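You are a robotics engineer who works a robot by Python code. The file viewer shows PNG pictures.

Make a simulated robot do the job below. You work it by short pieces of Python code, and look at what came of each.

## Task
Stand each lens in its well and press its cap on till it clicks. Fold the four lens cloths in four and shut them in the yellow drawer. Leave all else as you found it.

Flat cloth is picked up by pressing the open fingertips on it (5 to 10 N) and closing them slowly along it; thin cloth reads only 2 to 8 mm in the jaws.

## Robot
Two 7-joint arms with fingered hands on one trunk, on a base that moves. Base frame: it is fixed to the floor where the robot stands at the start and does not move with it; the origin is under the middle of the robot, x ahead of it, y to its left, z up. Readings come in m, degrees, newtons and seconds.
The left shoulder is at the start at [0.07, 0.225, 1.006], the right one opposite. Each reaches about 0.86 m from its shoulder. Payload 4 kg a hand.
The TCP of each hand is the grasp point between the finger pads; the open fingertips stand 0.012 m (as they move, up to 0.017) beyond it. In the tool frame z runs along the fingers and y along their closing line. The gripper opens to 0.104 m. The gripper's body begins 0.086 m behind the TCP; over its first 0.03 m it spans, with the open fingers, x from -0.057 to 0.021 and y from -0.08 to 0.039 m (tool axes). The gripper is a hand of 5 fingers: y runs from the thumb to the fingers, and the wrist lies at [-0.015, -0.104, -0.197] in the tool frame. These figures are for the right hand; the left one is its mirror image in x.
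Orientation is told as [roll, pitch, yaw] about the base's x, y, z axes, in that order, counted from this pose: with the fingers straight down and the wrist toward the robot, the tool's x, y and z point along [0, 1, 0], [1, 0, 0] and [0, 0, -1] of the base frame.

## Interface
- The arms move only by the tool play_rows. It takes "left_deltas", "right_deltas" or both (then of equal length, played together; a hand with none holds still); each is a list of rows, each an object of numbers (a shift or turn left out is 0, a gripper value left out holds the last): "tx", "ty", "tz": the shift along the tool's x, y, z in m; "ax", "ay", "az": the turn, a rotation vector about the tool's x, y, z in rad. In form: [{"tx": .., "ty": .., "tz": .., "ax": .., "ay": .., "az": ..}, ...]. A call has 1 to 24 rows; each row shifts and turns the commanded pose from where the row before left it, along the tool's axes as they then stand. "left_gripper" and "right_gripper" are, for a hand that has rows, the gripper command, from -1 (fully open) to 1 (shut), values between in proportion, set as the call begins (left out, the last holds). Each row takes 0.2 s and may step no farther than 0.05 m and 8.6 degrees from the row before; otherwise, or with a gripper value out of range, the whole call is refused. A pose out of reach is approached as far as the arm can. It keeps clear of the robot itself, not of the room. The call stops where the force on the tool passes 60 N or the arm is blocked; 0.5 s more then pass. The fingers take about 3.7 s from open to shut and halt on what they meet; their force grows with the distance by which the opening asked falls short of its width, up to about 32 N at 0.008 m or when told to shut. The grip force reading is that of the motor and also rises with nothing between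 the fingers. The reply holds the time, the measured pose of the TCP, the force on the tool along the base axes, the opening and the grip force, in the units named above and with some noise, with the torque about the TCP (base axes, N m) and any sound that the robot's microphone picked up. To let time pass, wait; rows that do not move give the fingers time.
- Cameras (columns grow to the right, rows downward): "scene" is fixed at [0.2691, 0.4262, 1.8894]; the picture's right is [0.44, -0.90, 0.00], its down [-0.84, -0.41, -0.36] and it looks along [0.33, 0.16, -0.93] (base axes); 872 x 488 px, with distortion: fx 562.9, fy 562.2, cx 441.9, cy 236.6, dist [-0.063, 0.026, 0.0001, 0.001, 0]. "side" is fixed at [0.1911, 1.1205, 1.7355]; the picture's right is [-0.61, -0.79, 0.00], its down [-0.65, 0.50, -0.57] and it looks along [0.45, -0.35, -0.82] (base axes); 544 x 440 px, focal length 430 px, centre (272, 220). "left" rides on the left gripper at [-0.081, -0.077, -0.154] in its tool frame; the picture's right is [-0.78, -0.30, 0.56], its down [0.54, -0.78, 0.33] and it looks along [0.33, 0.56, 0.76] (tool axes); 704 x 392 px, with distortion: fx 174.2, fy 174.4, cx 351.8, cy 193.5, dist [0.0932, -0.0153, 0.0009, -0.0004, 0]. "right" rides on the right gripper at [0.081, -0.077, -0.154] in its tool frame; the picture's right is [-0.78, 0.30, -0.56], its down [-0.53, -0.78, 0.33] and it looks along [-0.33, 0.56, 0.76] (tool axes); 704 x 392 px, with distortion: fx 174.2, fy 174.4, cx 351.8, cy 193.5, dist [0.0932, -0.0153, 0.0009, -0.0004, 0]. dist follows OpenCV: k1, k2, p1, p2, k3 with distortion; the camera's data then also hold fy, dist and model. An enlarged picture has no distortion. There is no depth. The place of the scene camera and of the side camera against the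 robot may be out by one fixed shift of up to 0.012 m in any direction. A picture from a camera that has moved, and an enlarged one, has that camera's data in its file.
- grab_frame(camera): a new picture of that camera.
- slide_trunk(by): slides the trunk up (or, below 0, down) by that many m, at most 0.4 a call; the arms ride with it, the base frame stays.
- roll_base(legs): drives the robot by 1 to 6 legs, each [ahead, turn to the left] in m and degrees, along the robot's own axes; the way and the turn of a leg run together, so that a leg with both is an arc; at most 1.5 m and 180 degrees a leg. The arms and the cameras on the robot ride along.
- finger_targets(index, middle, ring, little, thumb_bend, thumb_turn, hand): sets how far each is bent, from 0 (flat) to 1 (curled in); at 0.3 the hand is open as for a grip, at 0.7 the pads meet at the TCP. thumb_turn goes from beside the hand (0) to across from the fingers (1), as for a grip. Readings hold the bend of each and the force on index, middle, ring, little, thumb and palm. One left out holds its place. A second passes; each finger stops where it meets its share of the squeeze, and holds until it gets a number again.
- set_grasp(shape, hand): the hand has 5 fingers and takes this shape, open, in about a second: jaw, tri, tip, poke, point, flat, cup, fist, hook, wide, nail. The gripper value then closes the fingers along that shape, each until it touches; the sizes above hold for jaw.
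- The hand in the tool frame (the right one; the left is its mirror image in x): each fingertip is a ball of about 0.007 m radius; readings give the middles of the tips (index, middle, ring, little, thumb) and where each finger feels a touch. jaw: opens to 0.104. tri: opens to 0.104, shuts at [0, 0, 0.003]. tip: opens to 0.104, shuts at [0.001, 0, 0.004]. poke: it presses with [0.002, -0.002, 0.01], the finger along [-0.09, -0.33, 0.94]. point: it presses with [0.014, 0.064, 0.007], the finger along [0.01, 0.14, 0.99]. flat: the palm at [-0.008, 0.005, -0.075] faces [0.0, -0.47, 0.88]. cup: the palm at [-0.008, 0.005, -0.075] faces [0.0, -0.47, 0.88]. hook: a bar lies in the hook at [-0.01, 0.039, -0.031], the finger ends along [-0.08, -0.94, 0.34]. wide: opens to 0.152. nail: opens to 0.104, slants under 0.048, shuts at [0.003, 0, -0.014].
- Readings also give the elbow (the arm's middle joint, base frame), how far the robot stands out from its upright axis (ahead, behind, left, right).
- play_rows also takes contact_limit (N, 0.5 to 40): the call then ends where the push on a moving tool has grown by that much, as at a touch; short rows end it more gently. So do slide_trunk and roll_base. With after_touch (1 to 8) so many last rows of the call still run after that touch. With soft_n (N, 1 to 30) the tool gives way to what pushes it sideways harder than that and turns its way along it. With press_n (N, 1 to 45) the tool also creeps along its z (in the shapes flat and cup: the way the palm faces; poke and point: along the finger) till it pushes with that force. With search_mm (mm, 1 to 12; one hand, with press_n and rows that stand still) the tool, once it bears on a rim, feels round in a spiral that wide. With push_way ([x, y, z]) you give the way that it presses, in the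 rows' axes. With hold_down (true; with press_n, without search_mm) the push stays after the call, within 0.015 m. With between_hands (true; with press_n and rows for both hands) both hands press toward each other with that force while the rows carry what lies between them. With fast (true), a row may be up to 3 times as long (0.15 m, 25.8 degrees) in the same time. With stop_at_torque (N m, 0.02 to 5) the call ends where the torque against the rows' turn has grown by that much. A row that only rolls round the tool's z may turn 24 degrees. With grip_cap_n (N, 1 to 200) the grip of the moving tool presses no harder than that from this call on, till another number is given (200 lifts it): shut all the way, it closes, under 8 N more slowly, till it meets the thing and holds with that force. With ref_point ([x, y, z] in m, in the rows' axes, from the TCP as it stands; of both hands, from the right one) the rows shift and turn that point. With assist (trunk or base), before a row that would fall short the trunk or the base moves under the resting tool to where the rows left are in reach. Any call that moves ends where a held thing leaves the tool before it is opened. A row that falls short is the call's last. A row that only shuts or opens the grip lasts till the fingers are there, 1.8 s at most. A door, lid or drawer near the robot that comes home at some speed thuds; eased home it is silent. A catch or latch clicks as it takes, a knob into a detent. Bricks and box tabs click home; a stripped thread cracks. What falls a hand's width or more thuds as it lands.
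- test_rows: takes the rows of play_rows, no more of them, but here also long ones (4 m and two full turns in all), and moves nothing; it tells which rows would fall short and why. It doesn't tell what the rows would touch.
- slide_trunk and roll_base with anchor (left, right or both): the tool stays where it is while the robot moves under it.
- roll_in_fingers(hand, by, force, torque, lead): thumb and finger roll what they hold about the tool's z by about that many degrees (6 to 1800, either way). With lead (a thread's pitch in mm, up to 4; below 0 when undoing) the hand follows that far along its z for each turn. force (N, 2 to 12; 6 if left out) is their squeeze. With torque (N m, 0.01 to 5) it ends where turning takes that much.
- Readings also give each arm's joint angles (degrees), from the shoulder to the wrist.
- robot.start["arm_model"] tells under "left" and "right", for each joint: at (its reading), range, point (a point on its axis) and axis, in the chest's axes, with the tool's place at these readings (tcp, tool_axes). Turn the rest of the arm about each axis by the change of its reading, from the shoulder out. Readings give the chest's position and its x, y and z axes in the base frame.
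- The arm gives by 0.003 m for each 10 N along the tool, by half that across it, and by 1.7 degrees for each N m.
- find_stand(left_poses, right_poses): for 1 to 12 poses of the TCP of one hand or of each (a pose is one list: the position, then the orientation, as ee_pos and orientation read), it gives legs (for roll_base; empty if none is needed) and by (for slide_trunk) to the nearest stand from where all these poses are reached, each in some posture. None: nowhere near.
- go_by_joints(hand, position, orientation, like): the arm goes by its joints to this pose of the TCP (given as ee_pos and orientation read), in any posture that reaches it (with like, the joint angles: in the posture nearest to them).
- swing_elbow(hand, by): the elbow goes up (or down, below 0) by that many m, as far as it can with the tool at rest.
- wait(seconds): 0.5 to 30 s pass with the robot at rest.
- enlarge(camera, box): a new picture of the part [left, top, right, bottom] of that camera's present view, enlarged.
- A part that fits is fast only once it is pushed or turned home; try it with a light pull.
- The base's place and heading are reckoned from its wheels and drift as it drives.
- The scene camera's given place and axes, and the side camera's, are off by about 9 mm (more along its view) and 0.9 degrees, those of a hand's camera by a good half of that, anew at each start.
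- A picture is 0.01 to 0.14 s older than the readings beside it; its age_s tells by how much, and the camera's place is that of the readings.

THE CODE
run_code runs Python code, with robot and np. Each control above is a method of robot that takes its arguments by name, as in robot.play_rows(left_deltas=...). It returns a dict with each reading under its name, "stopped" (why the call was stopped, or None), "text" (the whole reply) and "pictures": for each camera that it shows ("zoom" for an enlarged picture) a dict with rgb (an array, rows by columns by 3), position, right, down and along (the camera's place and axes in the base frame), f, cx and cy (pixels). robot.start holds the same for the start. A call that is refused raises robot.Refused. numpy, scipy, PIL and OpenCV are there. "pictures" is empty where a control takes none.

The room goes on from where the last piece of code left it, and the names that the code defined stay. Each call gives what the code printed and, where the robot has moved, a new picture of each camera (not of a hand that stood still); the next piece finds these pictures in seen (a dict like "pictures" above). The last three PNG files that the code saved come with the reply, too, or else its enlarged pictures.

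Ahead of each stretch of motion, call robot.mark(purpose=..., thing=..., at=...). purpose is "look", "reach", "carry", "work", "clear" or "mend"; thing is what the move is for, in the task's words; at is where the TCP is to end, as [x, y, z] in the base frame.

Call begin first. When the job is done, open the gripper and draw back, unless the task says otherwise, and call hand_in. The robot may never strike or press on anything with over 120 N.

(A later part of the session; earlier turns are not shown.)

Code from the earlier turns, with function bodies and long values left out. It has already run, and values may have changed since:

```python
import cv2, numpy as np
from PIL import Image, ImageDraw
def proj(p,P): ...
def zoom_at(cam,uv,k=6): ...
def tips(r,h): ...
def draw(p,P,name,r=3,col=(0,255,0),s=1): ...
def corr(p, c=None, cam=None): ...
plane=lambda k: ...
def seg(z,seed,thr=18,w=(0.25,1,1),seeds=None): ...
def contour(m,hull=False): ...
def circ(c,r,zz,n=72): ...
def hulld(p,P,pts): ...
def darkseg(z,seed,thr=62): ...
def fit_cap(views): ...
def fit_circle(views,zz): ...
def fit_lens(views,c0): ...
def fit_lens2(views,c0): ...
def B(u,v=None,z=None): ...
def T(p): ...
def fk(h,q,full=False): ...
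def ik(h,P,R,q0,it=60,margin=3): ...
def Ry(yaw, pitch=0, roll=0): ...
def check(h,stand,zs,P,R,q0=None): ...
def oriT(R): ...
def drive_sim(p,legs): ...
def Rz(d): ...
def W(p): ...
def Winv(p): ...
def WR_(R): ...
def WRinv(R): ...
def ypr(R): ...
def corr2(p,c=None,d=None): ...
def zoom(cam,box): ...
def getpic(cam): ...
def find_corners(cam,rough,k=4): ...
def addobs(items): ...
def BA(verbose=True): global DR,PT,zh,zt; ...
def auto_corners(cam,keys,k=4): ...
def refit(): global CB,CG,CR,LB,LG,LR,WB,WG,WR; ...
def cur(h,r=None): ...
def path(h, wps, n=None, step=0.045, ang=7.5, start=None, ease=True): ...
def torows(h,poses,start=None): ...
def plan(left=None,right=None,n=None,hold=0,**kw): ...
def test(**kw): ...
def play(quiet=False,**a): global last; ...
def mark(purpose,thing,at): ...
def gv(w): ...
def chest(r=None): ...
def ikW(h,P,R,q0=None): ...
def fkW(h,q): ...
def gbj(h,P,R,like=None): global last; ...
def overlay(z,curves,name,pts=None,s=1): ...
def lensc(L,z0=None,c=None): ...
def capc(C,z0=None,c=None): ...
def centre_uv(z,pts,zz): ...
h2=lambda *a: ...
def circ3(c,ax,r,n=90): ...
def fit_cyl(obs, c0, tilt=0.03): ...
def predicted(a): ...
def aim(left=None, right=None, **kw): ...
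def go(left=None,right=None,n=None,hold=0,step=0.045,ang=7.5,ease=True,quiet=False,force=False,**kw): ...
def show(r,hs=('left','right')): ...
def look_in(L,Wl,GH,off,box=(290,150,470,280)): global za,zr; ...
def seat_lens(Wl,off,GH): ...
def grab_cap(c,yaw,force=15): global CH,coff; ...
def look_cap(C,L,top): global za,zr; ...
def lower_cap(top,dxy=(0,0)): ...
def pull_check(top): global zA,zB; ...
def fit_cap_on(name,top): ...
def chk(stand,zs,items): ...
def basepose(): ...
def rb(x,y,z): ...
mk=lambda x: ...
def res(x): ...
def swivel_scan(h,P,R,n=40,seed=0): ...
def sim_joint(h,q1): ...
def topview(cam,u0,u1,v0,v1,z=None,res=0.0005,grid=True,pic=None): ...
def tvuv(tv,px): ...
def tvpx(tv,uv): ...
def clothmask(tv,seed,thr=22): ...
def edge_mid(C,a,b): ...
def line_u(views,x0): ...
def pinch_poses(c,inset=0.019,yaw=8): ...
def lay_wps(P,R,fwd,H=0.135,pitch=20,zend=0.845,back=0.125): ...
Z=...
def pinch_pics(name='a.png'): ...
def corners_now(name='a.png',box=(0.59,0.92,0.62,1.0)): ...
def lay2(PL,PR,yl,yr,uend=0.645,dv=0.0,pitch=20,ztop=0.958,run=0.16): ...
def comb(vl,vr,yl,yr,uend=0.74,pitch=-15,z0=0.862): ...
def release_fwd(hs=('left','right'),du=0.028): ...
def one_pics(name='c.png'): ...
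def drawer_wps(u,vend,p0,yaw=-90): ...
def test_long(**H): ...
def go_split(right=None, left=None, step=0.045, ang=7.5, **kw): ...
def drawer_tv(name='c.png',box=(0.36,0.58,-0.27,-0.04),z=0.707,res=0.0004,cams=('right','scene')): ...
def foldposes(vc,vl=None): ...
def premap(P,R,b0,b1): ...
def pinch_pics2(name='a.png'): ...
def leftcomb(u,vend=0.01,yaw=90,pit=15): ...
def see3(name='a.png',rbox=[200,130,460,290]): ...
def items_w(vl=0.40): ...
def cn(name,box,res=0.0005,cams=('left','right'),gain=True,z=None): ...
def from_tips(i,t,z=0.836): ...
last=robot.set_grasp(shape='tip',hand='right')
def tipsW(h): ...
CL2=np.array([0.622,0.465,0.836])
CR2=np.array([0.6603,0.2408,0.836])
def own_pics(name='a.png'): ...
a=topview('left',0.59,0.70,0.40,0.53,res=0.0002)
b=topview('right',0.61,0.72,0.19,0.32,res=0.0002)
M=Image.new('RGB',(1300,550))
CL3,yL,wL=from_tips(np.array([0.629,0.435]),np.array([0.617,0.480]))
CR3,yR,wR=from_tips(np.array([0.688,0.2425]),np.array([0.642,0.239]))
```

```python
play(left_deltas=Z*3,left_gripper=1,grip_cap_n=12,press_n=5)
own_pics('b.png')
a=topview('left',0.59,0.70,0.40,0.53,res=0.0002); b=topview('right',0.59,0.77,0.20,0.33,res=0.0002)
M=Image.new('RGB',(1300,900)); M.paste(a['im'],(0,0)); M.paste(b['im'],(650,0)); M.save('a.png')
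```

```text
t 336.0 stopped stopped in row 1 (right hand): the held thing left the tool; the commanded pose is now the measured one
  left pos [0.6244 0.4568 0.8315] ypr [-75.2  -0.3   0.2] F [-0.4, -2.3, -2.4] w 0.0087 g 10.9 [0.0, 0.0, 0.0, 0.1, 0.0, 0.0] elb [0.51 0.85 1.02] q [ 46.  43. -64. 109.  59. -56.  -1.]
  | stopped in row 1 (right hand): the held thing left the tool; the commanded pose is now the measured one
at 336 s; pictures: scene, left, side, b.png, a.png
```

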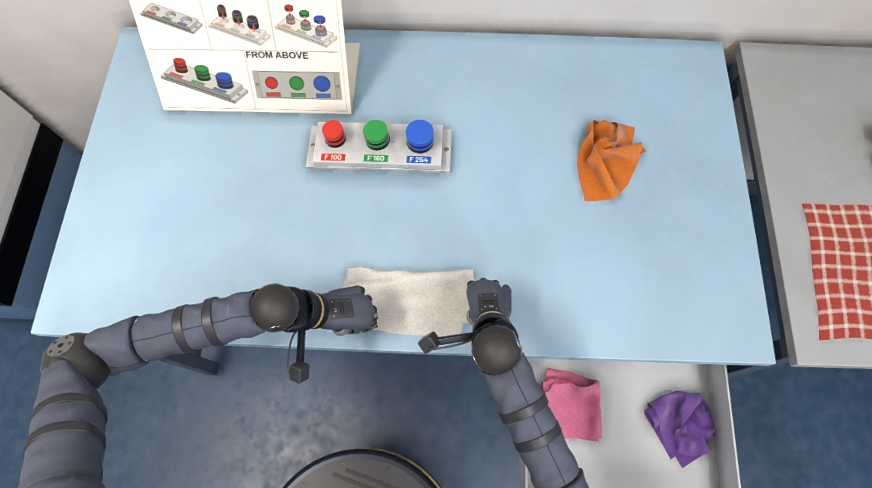

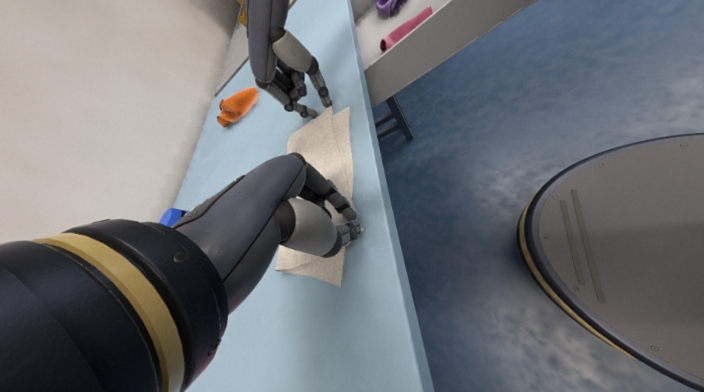

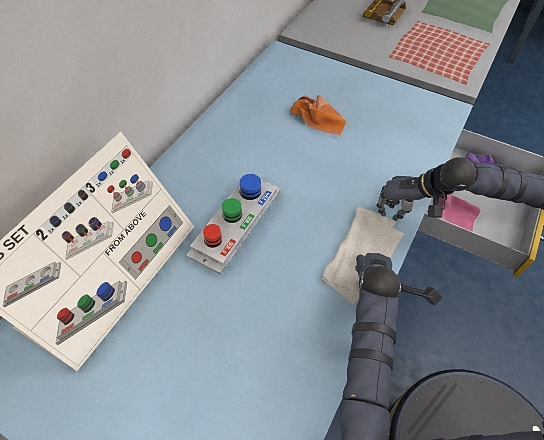

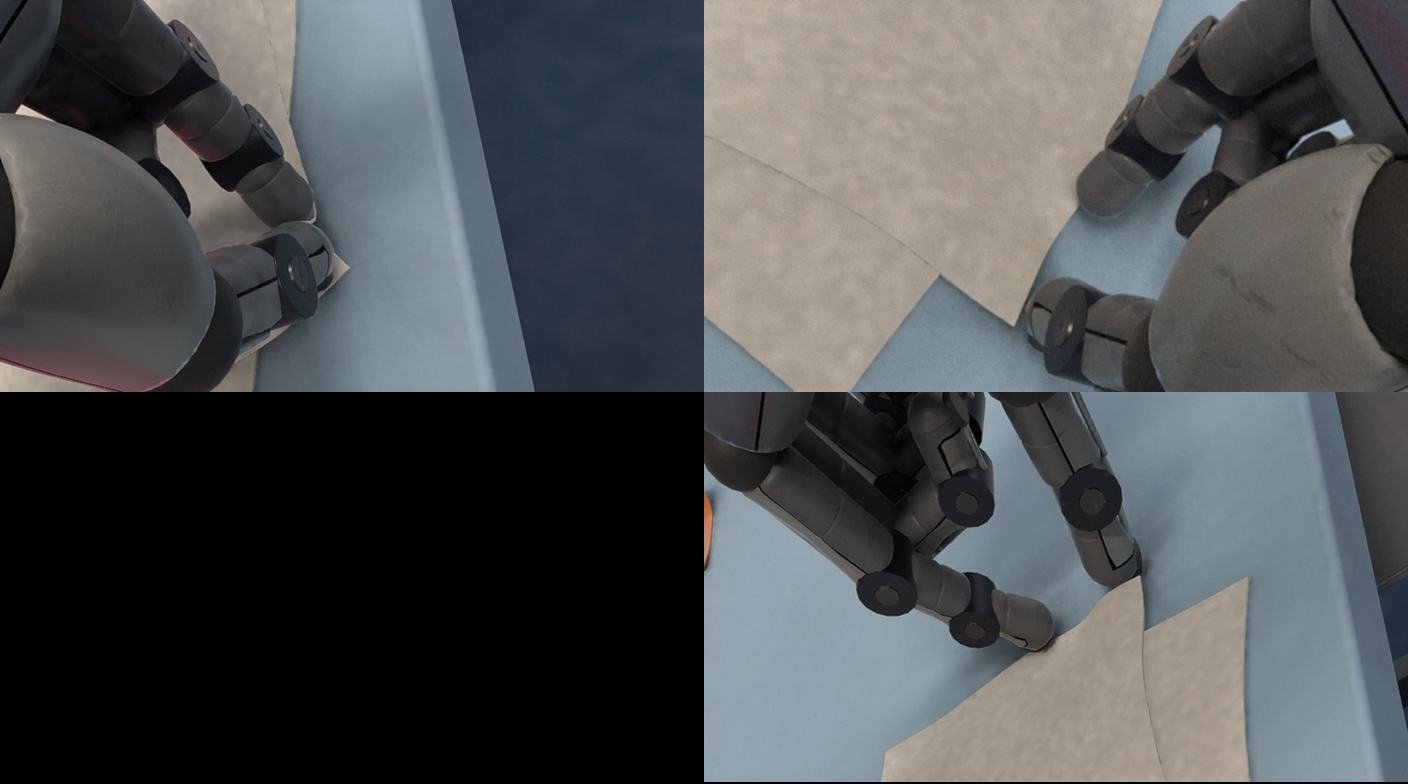

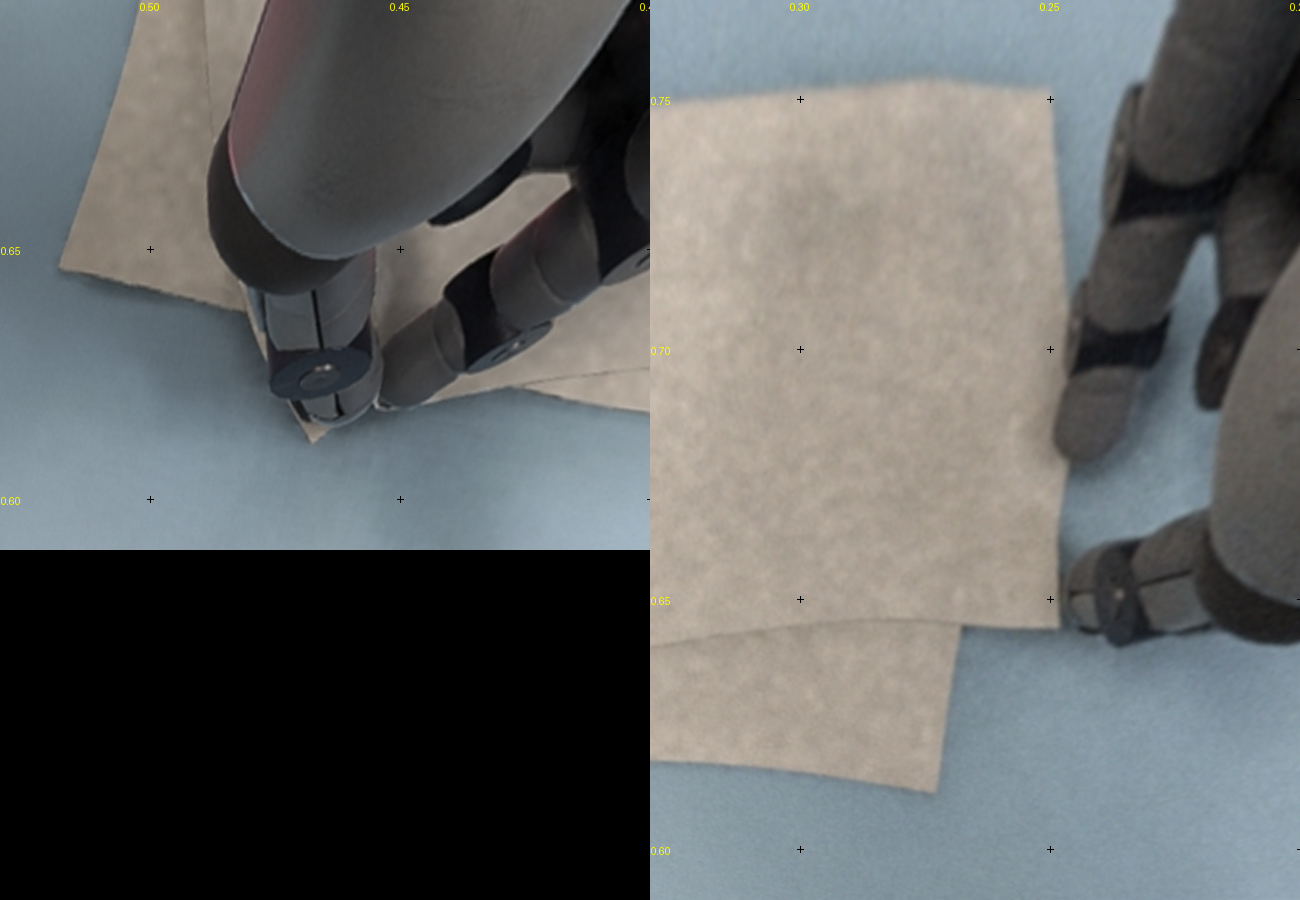

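```python
CR3,yR,wR=from_tips(np.array([0.681,0.2535]),np.array([0.635,0.256])); print(CR3,yR)
mark('mend','white lens cloth',CR3)
p,_=cur('right')
go(right=[(p+[0,0.002,0.009],None),(CR3+[0,0,0.006],Ry(yR,0.3))],n=3,right_gripper=gv(0.033),quiet=True)
go(right=[(CR3,None)],n=1,quiet=True)
play(right_deltas=Z*5,press_n=7)
own_pics('b.png')
play(right_deltas=Z*2,right_gripper=gv(0.016),grip_cap_n=6,press_n=7)
own_pics('a.png'); show(last,['left'])
```

```text
[0.658  0.2548 0.836 ] -3.1108406534907718
t 339.1 stopped None
  right pos [0.6582 0.2555 0.8322] ypr [-3.4  0.2 -0.1] F [0.2, -0.1, 7.7] w 0.0341 g 0.1 [2.3, 0.0, 0.1, 0.0, 4.6, 0.1] elb [0.29 0.1  0.95] q [ 36.  24. -46.  99.  22. -76.  34.]
t 340.8 stopped stopped in row 2 (right hand): the held thing left the tool; the commanded pose is now the measured one
  right pos [0.6574 0.2552 0.8307] ypr [-3.4 -0.  -0.2] F [1.7, -0.6, 2.2] w 0.0139 g 6.4 [0.0, 0.1, 0.0, 0.0, 0.8, 0.0] elb [0.29 0.1  0.95] q [ 36.  24. -46. 100.  22. -76.  34.]
  | stopped in row 2 (right hand): the held thing left the tool; the commanded pose is now the measured one
t 340.8 stopped stopped in row 2 (right hand): the held thing left the tool; the commanded pose is now the measured one
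  left pos [0.6238 0.4568 0.8315] ypr [-75.2  -0.4   0.2] F [-0.7, -2.6, -2.7] w 0.0062 g 11.5 [0.0, 0.0, 0.0, 0.0, 0.0, 0.0] elb [0.51 0.85 1.02] q [ 46.  43. -64. 109.  59. -56.  -1.]
  | stopped in row 2 (right hand): the held thing left the tool; the commanded pose is now the measured one
at 341 s; pictures: scene, right, side, b.png, a.png
```

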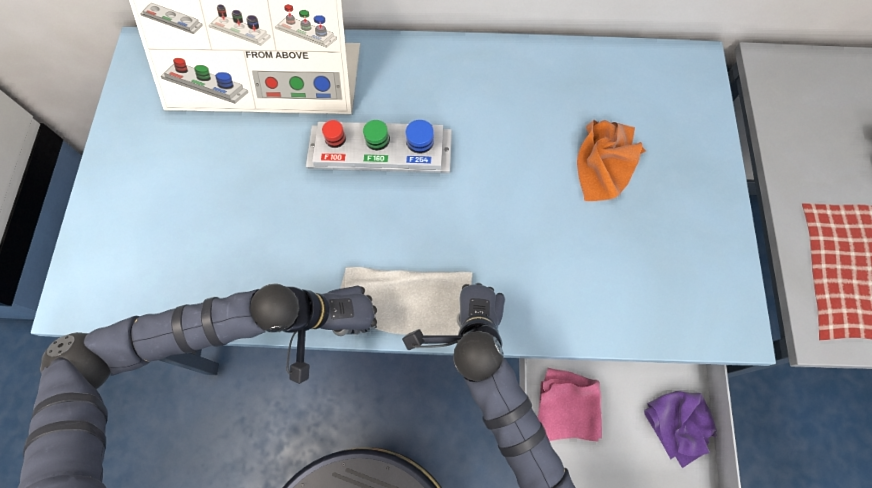

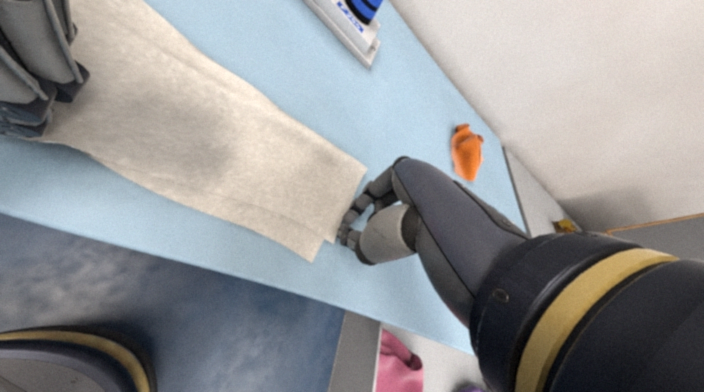

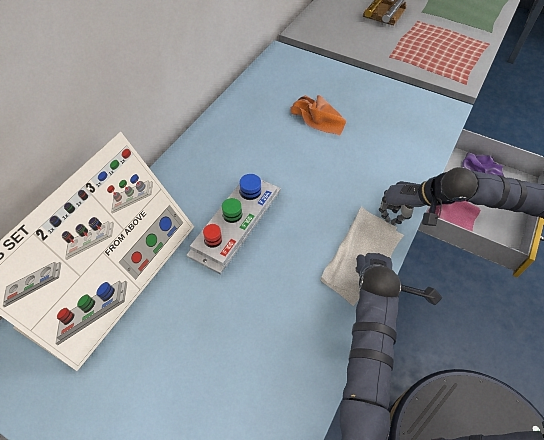

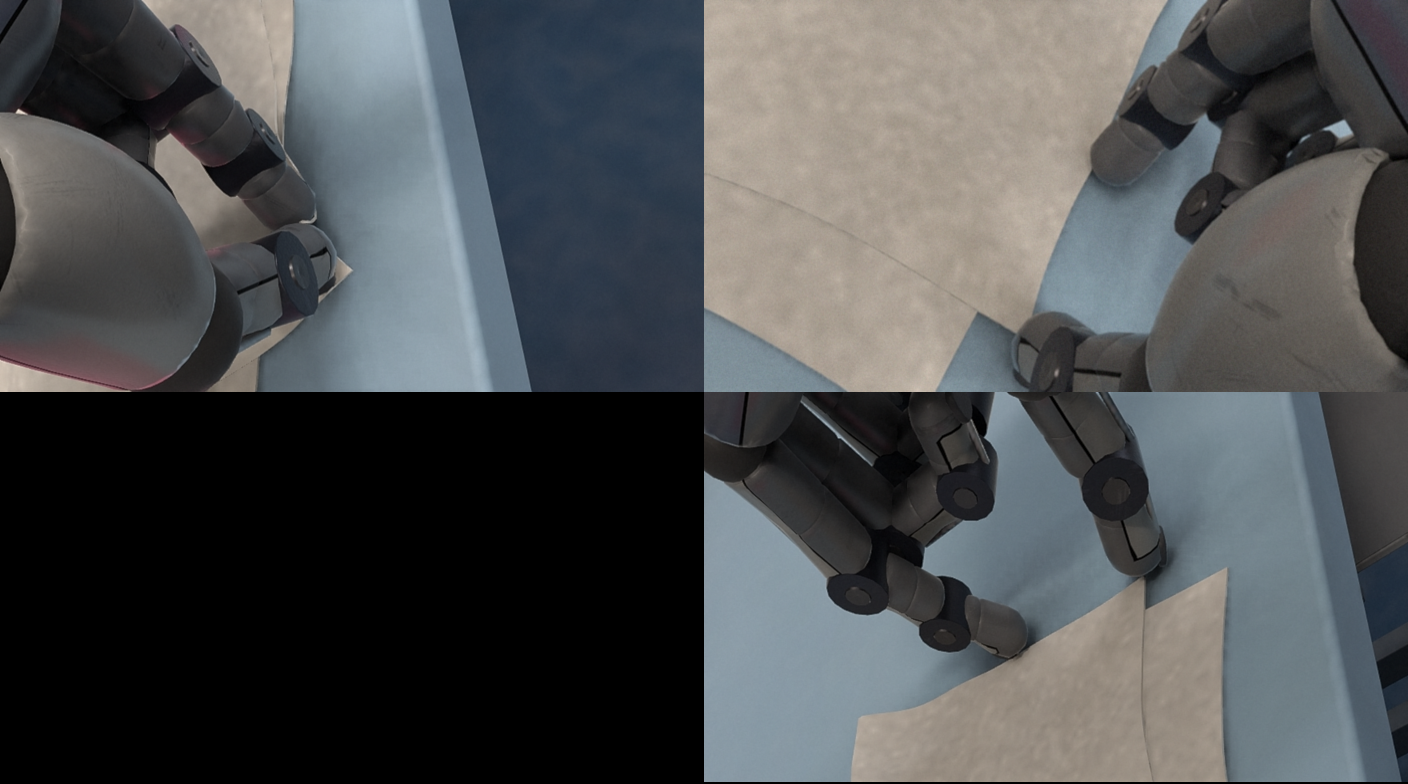

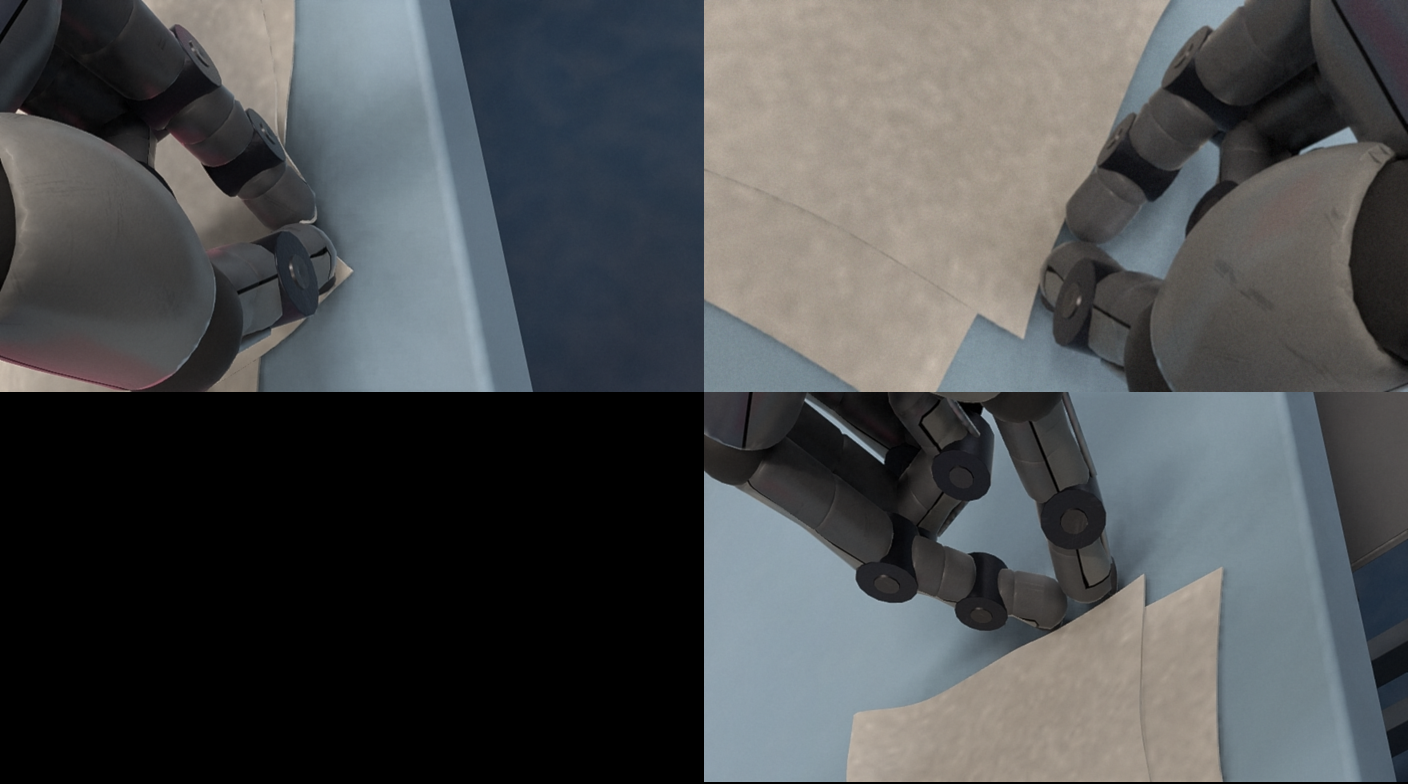

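```python
a=topview('left',0.59,0.70,0.40,0.53,res=0.0002); b=topview('right',0.59,0.77,0.20,0.33,res=0.0002)
M=Image.new('RGB',(1300,900)); M.paste(a['im'],(0,0)); M.paste(b['im'],(650,0)); M.save('a.png')
t=topview('right',0.58,0.79,0.22,0.55,res=0.0003); g=t['im'].convert('L').point(lambda x:min(255,max(0,int((x-110)*2.5)))); g.save('b.png')
t=topview('scene',0.58,0.79,0.22,0.55,res=0.0003); g=t['im'].convert('L').point(lambda x:min(255,max(0,int((x-130)*2.5)))); g.save('c.png')
print(tipsW('right')[[0,4]].round(4),tipsW('left')[[0,4]].round(4))
```

```text
[[0.6635 0.2567 0.8305]
 [0.6496 0.2566 0.8302]] [[0.6227 0.4513 0.8284]
 [0.6207 0.4648 0.8292]]
at 341 s; pictures: a.png, b.png, c.png
```

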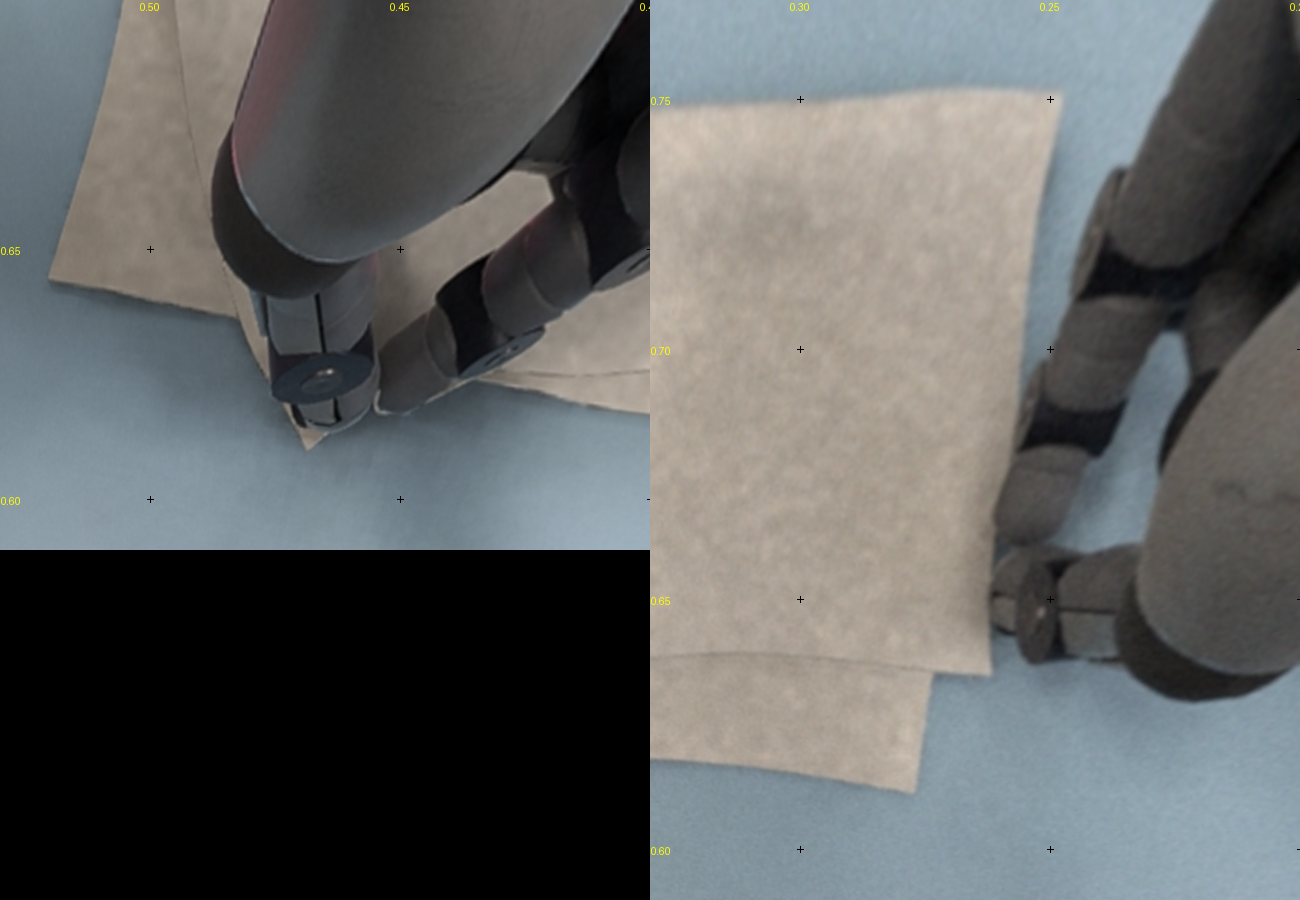

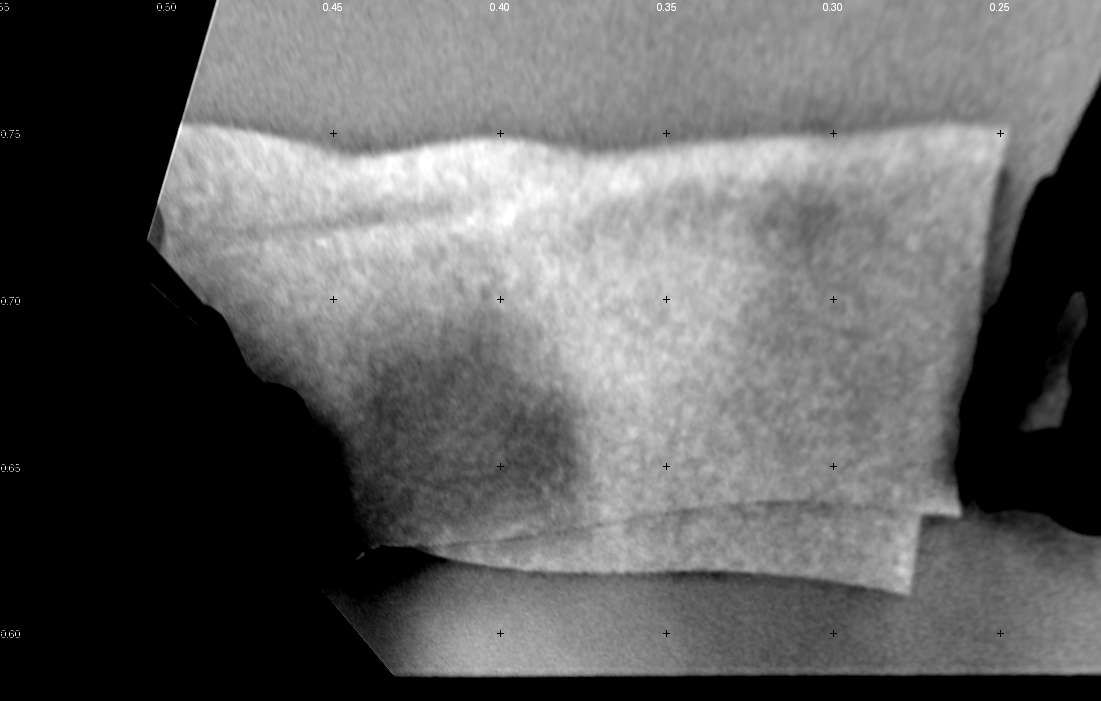

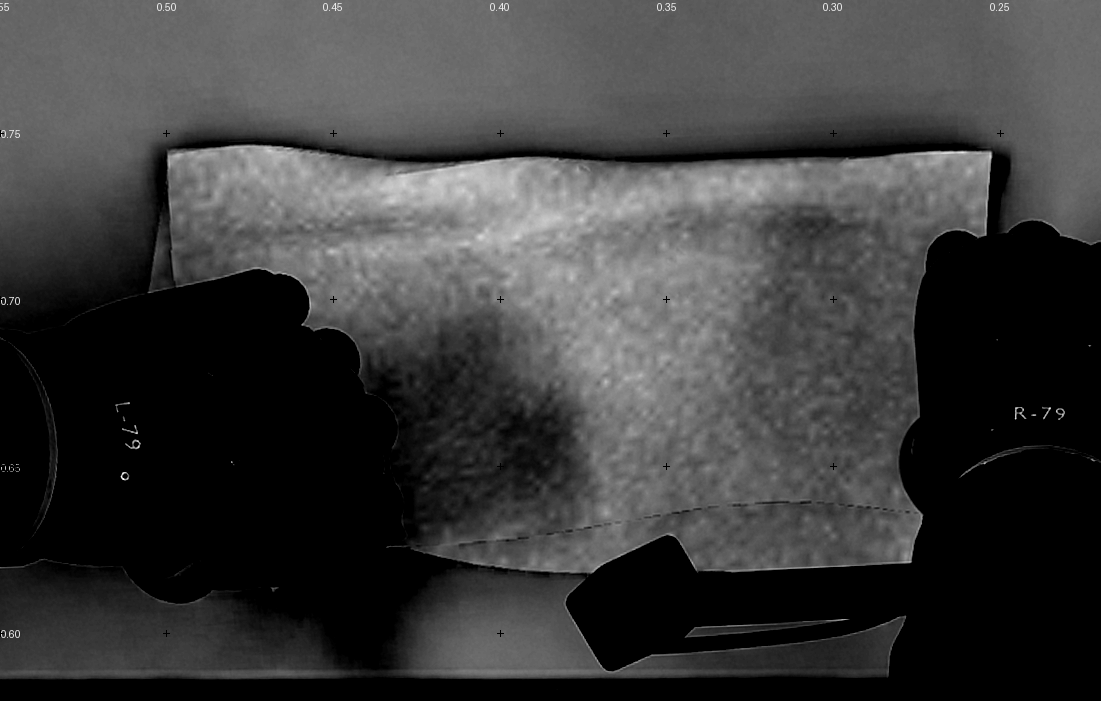

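```python
p,_=cur('right')
mark('mend','white lens cloth',(0.668,0.492,0.895))
go(right=[(p+[0,-0.006,0.02],None),((0.68,0.21,0.90),Ry(10))],left=[((0.626,0.458,0.85),None),((0.645,0.474,0.882),Ry(-84)),((0.668,0.492,0.895),Ry(-92))],step=0.015,right_gripper=gv(0.04),hold=1)
def wv(name='a.png',box=(0.58,0.80,0.22,0.56),cams=('right','scene'),lo=(100,120),res=0.0005):
    T_=[topview(c,*box,res=res)['im'].point(lambda x,l=l:min(255,max(0,int((x-l)*2.2)))) for c,l in zip(cams,lo)]
    M=Image.new('RGB',(T_[0].width*len(T_),T_[0].height))
    for i,t in enumerate(T_): M.paste(t,(i*t.width,0))
    M.save(name)
wv(); own_pics('b.png')
```

```text
t 342.8 stopped None
  left pos [0.6686 0.492  0.8948] ypr [-92.   -0.   -0.1] F [-1.1, -1.0, -1.9] w 0.0062 g 11.7 [0.0, 0.1, 0.1, 0.1, 0.1, 0.0] elb [0.53 0.86 1.06] q [ 54.  46. -59. 100.  86. -65. -32.]
  right pos [0.6802 0.2101 0.8999] ypr [10.1 -0.1 -0. ] F [1.7, -0.4, -0.6] w 0.0406 g 0.1 [0.1, 0.0, 0.0, 0.0, 0.1, 0.1] elb [0.31 0.07 0.99] q [ 45.  29. -41.  96.  42. -76.  14.]
at 343 s; pictures: scene, right, left, side, a.png, b.png
```

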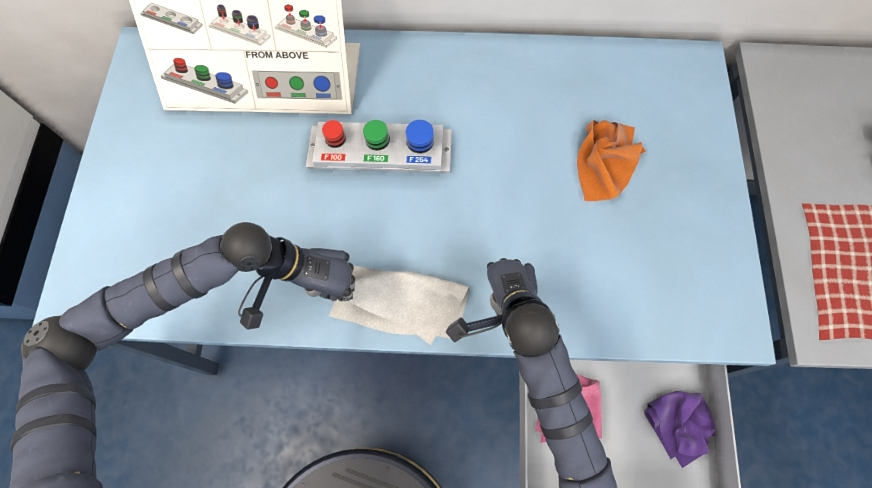

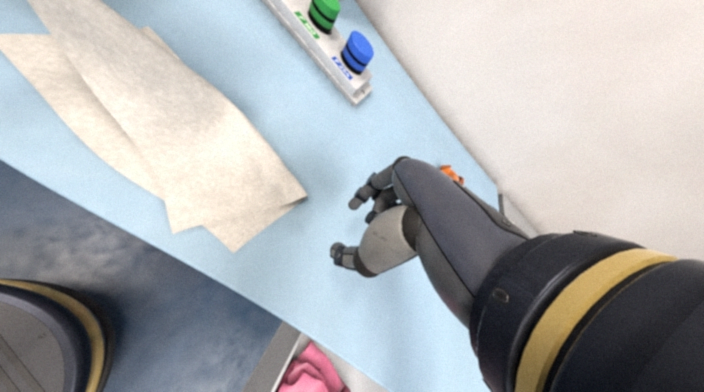

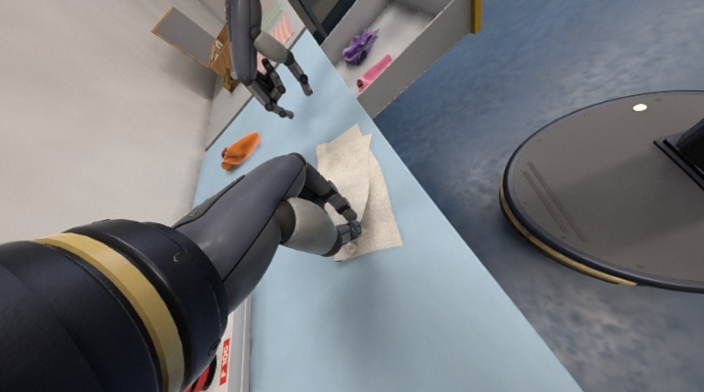

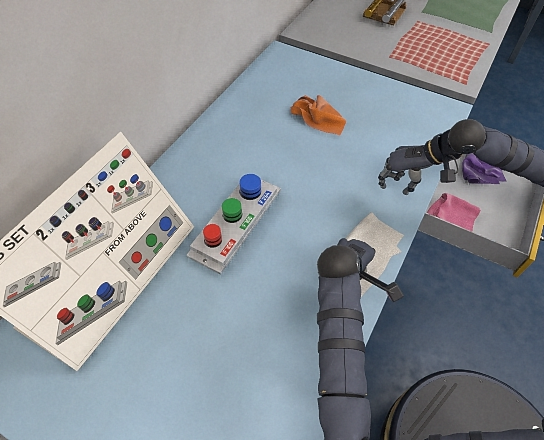

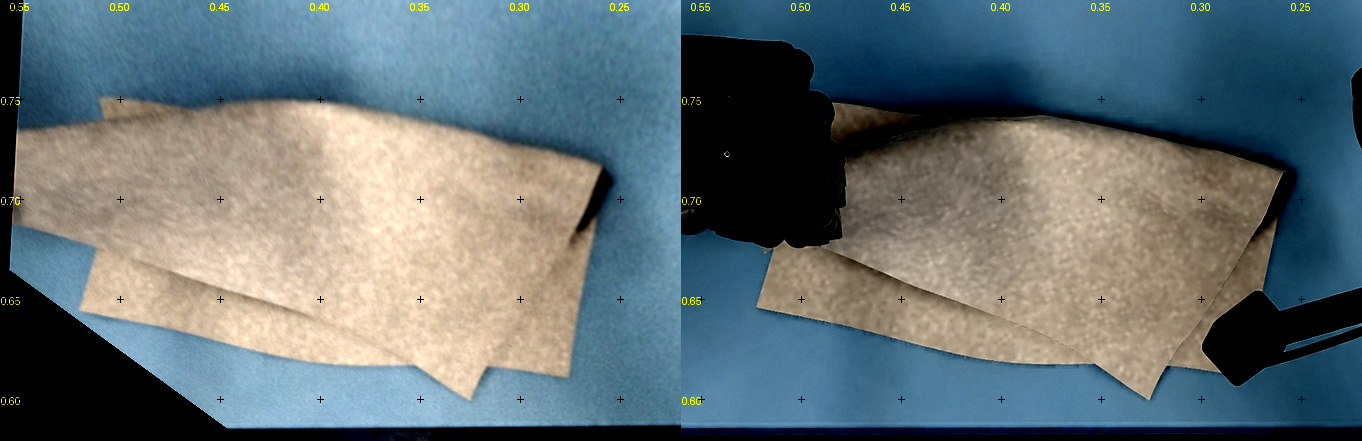

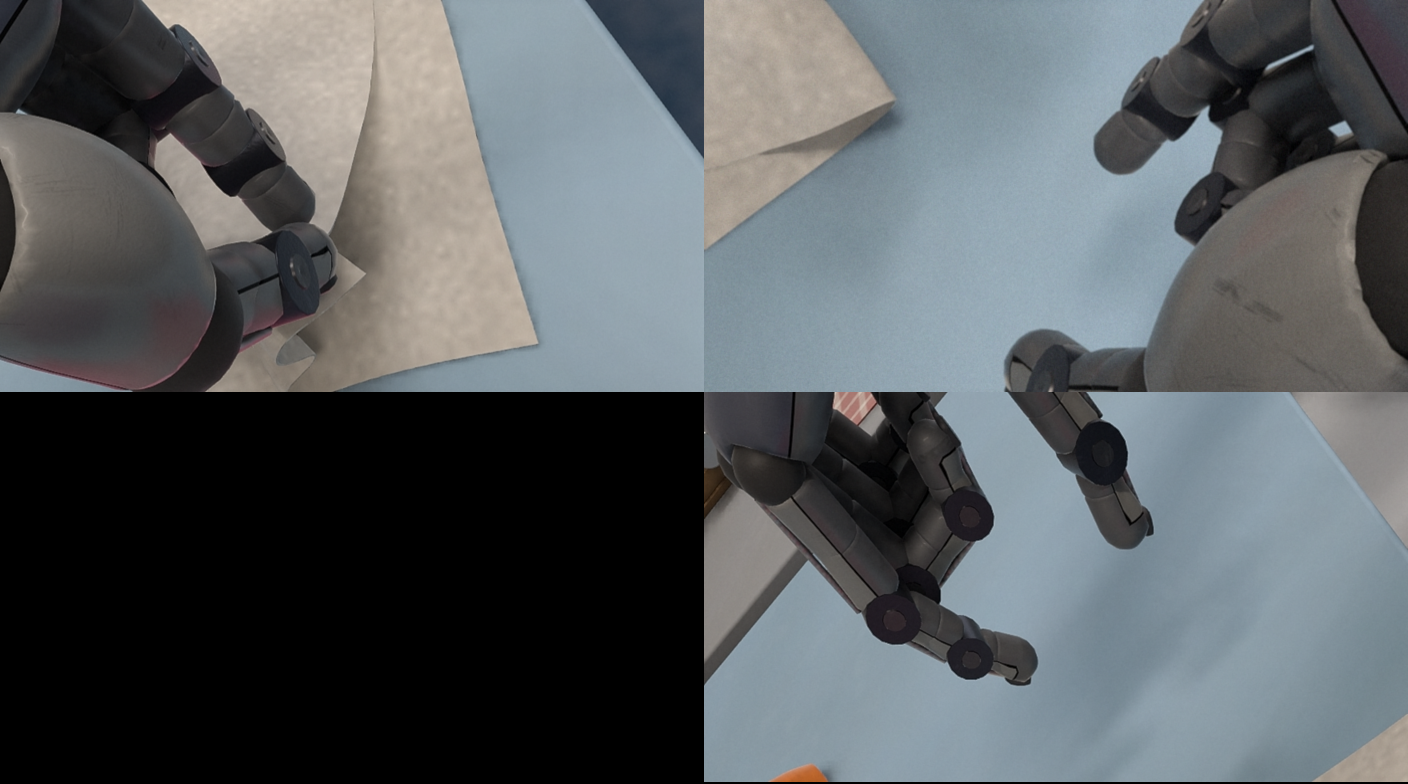

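```python
print(last['right_fingertips'])
Rr=Ry(8,-4); off=Rr@np.array(last['right_fingertips'][0])
tip=np.array([0.6075,0.3265,0.8335]); P=tip-off; print(P)
mark('mend','white lens cloth',P)
go(right=[(P+[0.01,-0.02,0.035],Rr),(P+[0,0,0.004],Rr)],step=0.03)
b=topview('right',0.57,0.70,0.25,0.40,res=0.0002); b['im'].save('a.png'); print(tipsW('right')[[0,4]].round(4))
```

```text
[[-0.0005, 0.0276, 0.0044], [-0.0091, -0.0038, -0.0471], [-0.0254, -0.0074, -0.0557], [-0.0365, -0.0088, -0.0621], [0.0006, -0.0276, 0.0028]]
[0.5805 0.3232 0.8398]
t 345.1 stopped None
  right pos [0.581  0.3235 0.8435] ypr [ 8.1 -3.6  0.3] F [0.6, -0.5, 1.4] w 0.0406 g 0.1 [0.1, 0.1, 0.1, 0.0, 0.1, 0.1] elb [0.27 0.1  0.94] q [ 32.  25. -50. 114.  25. -84.  33.]
[[0.6081 0.3269 0.8374]
 [0.5535 0.3202 0.8424]]
at 345 s; pictures: scene, right, side, a.png
```

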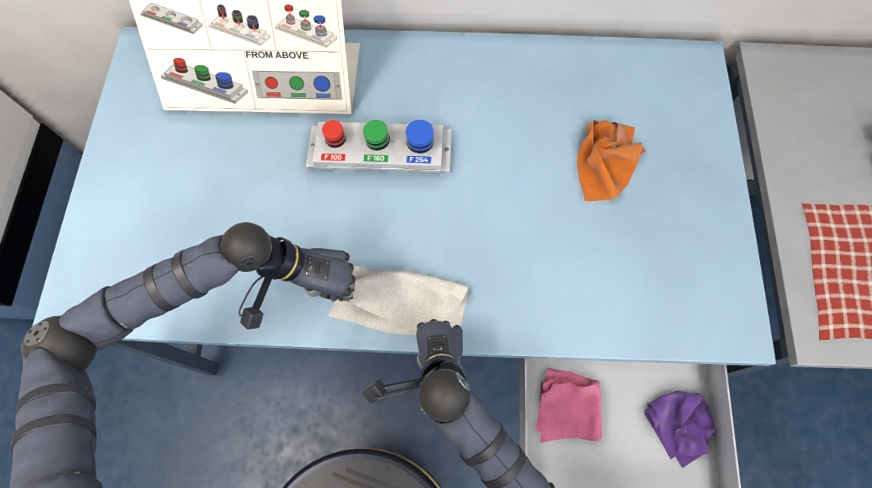

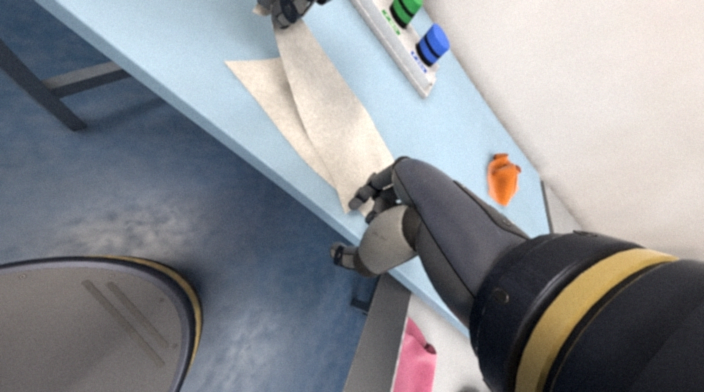

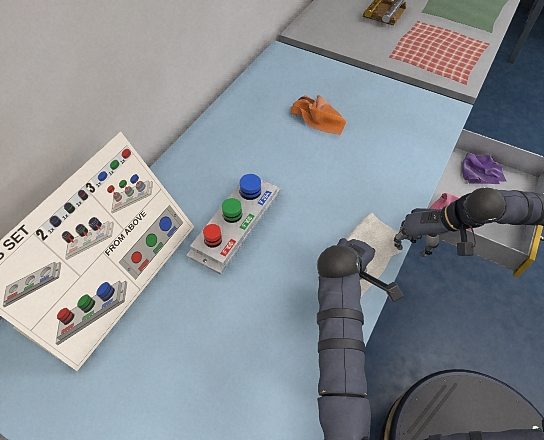

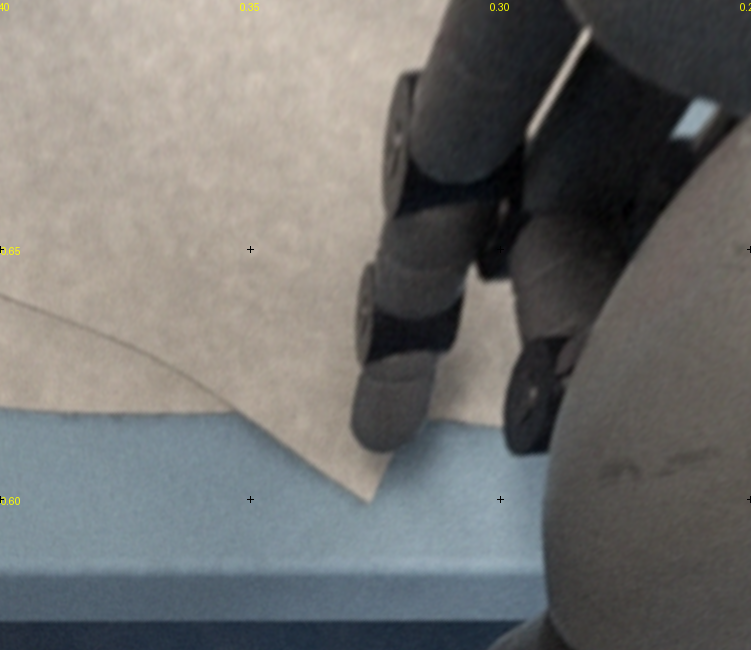

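```python
p,R=cur('right')
go(right=[(p+[-0.0015,0,-0.005],None)],n=1,quiet=True)
play(right_deltas=Z*5,press_n=5)
p,R=cur('right')
mark('mend','white lens cloth',p+[-0.003,-0.056,0])
a=plan(right=[(p+[-0.001,-0.03,0],None),(p+[-0.003,-0.056,0],None)],left=[((0.664,0.478,0.882),Ry(-94)),((0.658,0.470,0.868),Ry(-96))],step=0.008)
print(robot.test_rows(**a)['text'].split('\n')[0])
play(**a)
wv(); own_pics('b.png'); print(tipsW('right')[[0,4]].round(4))
```

```text
t 347.0 stopped None
  right pos [0.5799 0.3232 0.8343] ypr [ 8.1 -3.6  0.3] F [-0.1, 0.7, 1.0] w 0.0406 g 0.2 [0.3, 0.1, 0.1, 0.0, 0.0, 0.0] elb [0.27 0.1  0.94] q [ 32.  26. -50. 114.  25. -83.  33.]
every row is in reach
t 349.2 stopped None
  left pos [0.6578 0.4702 0.8684] ypr [-96.1  -0.1  -0.2] F [-0.4, -2.3, -1.7] w 0.0062 g 12.2 [0.0, 0.0, 0.0, 0.0, 0.0, 0.1] elb [0.53 0.84 1.05] q [ 53.  42. -61.  97.  85. -64. -36.]
  right pos [0.5765 0.2669 0.8344] ypr [ 8.1 -3.6  0.3] F [1.5, 1.2, 0.6] w 0.0406 g 0.1 [0.0, 0.0, 0.0, 0.1, 0.1, 0.1] elb [0.24 0.07 0.95] q [ 30.  33. -46. 114.  31. -78.  28.]
[[0.6036 0.2702 0.8283]
 [0.549  0.2636 0.8333]]
at 350 s; pictures: scene, right, left, side, a.png, b.png
```

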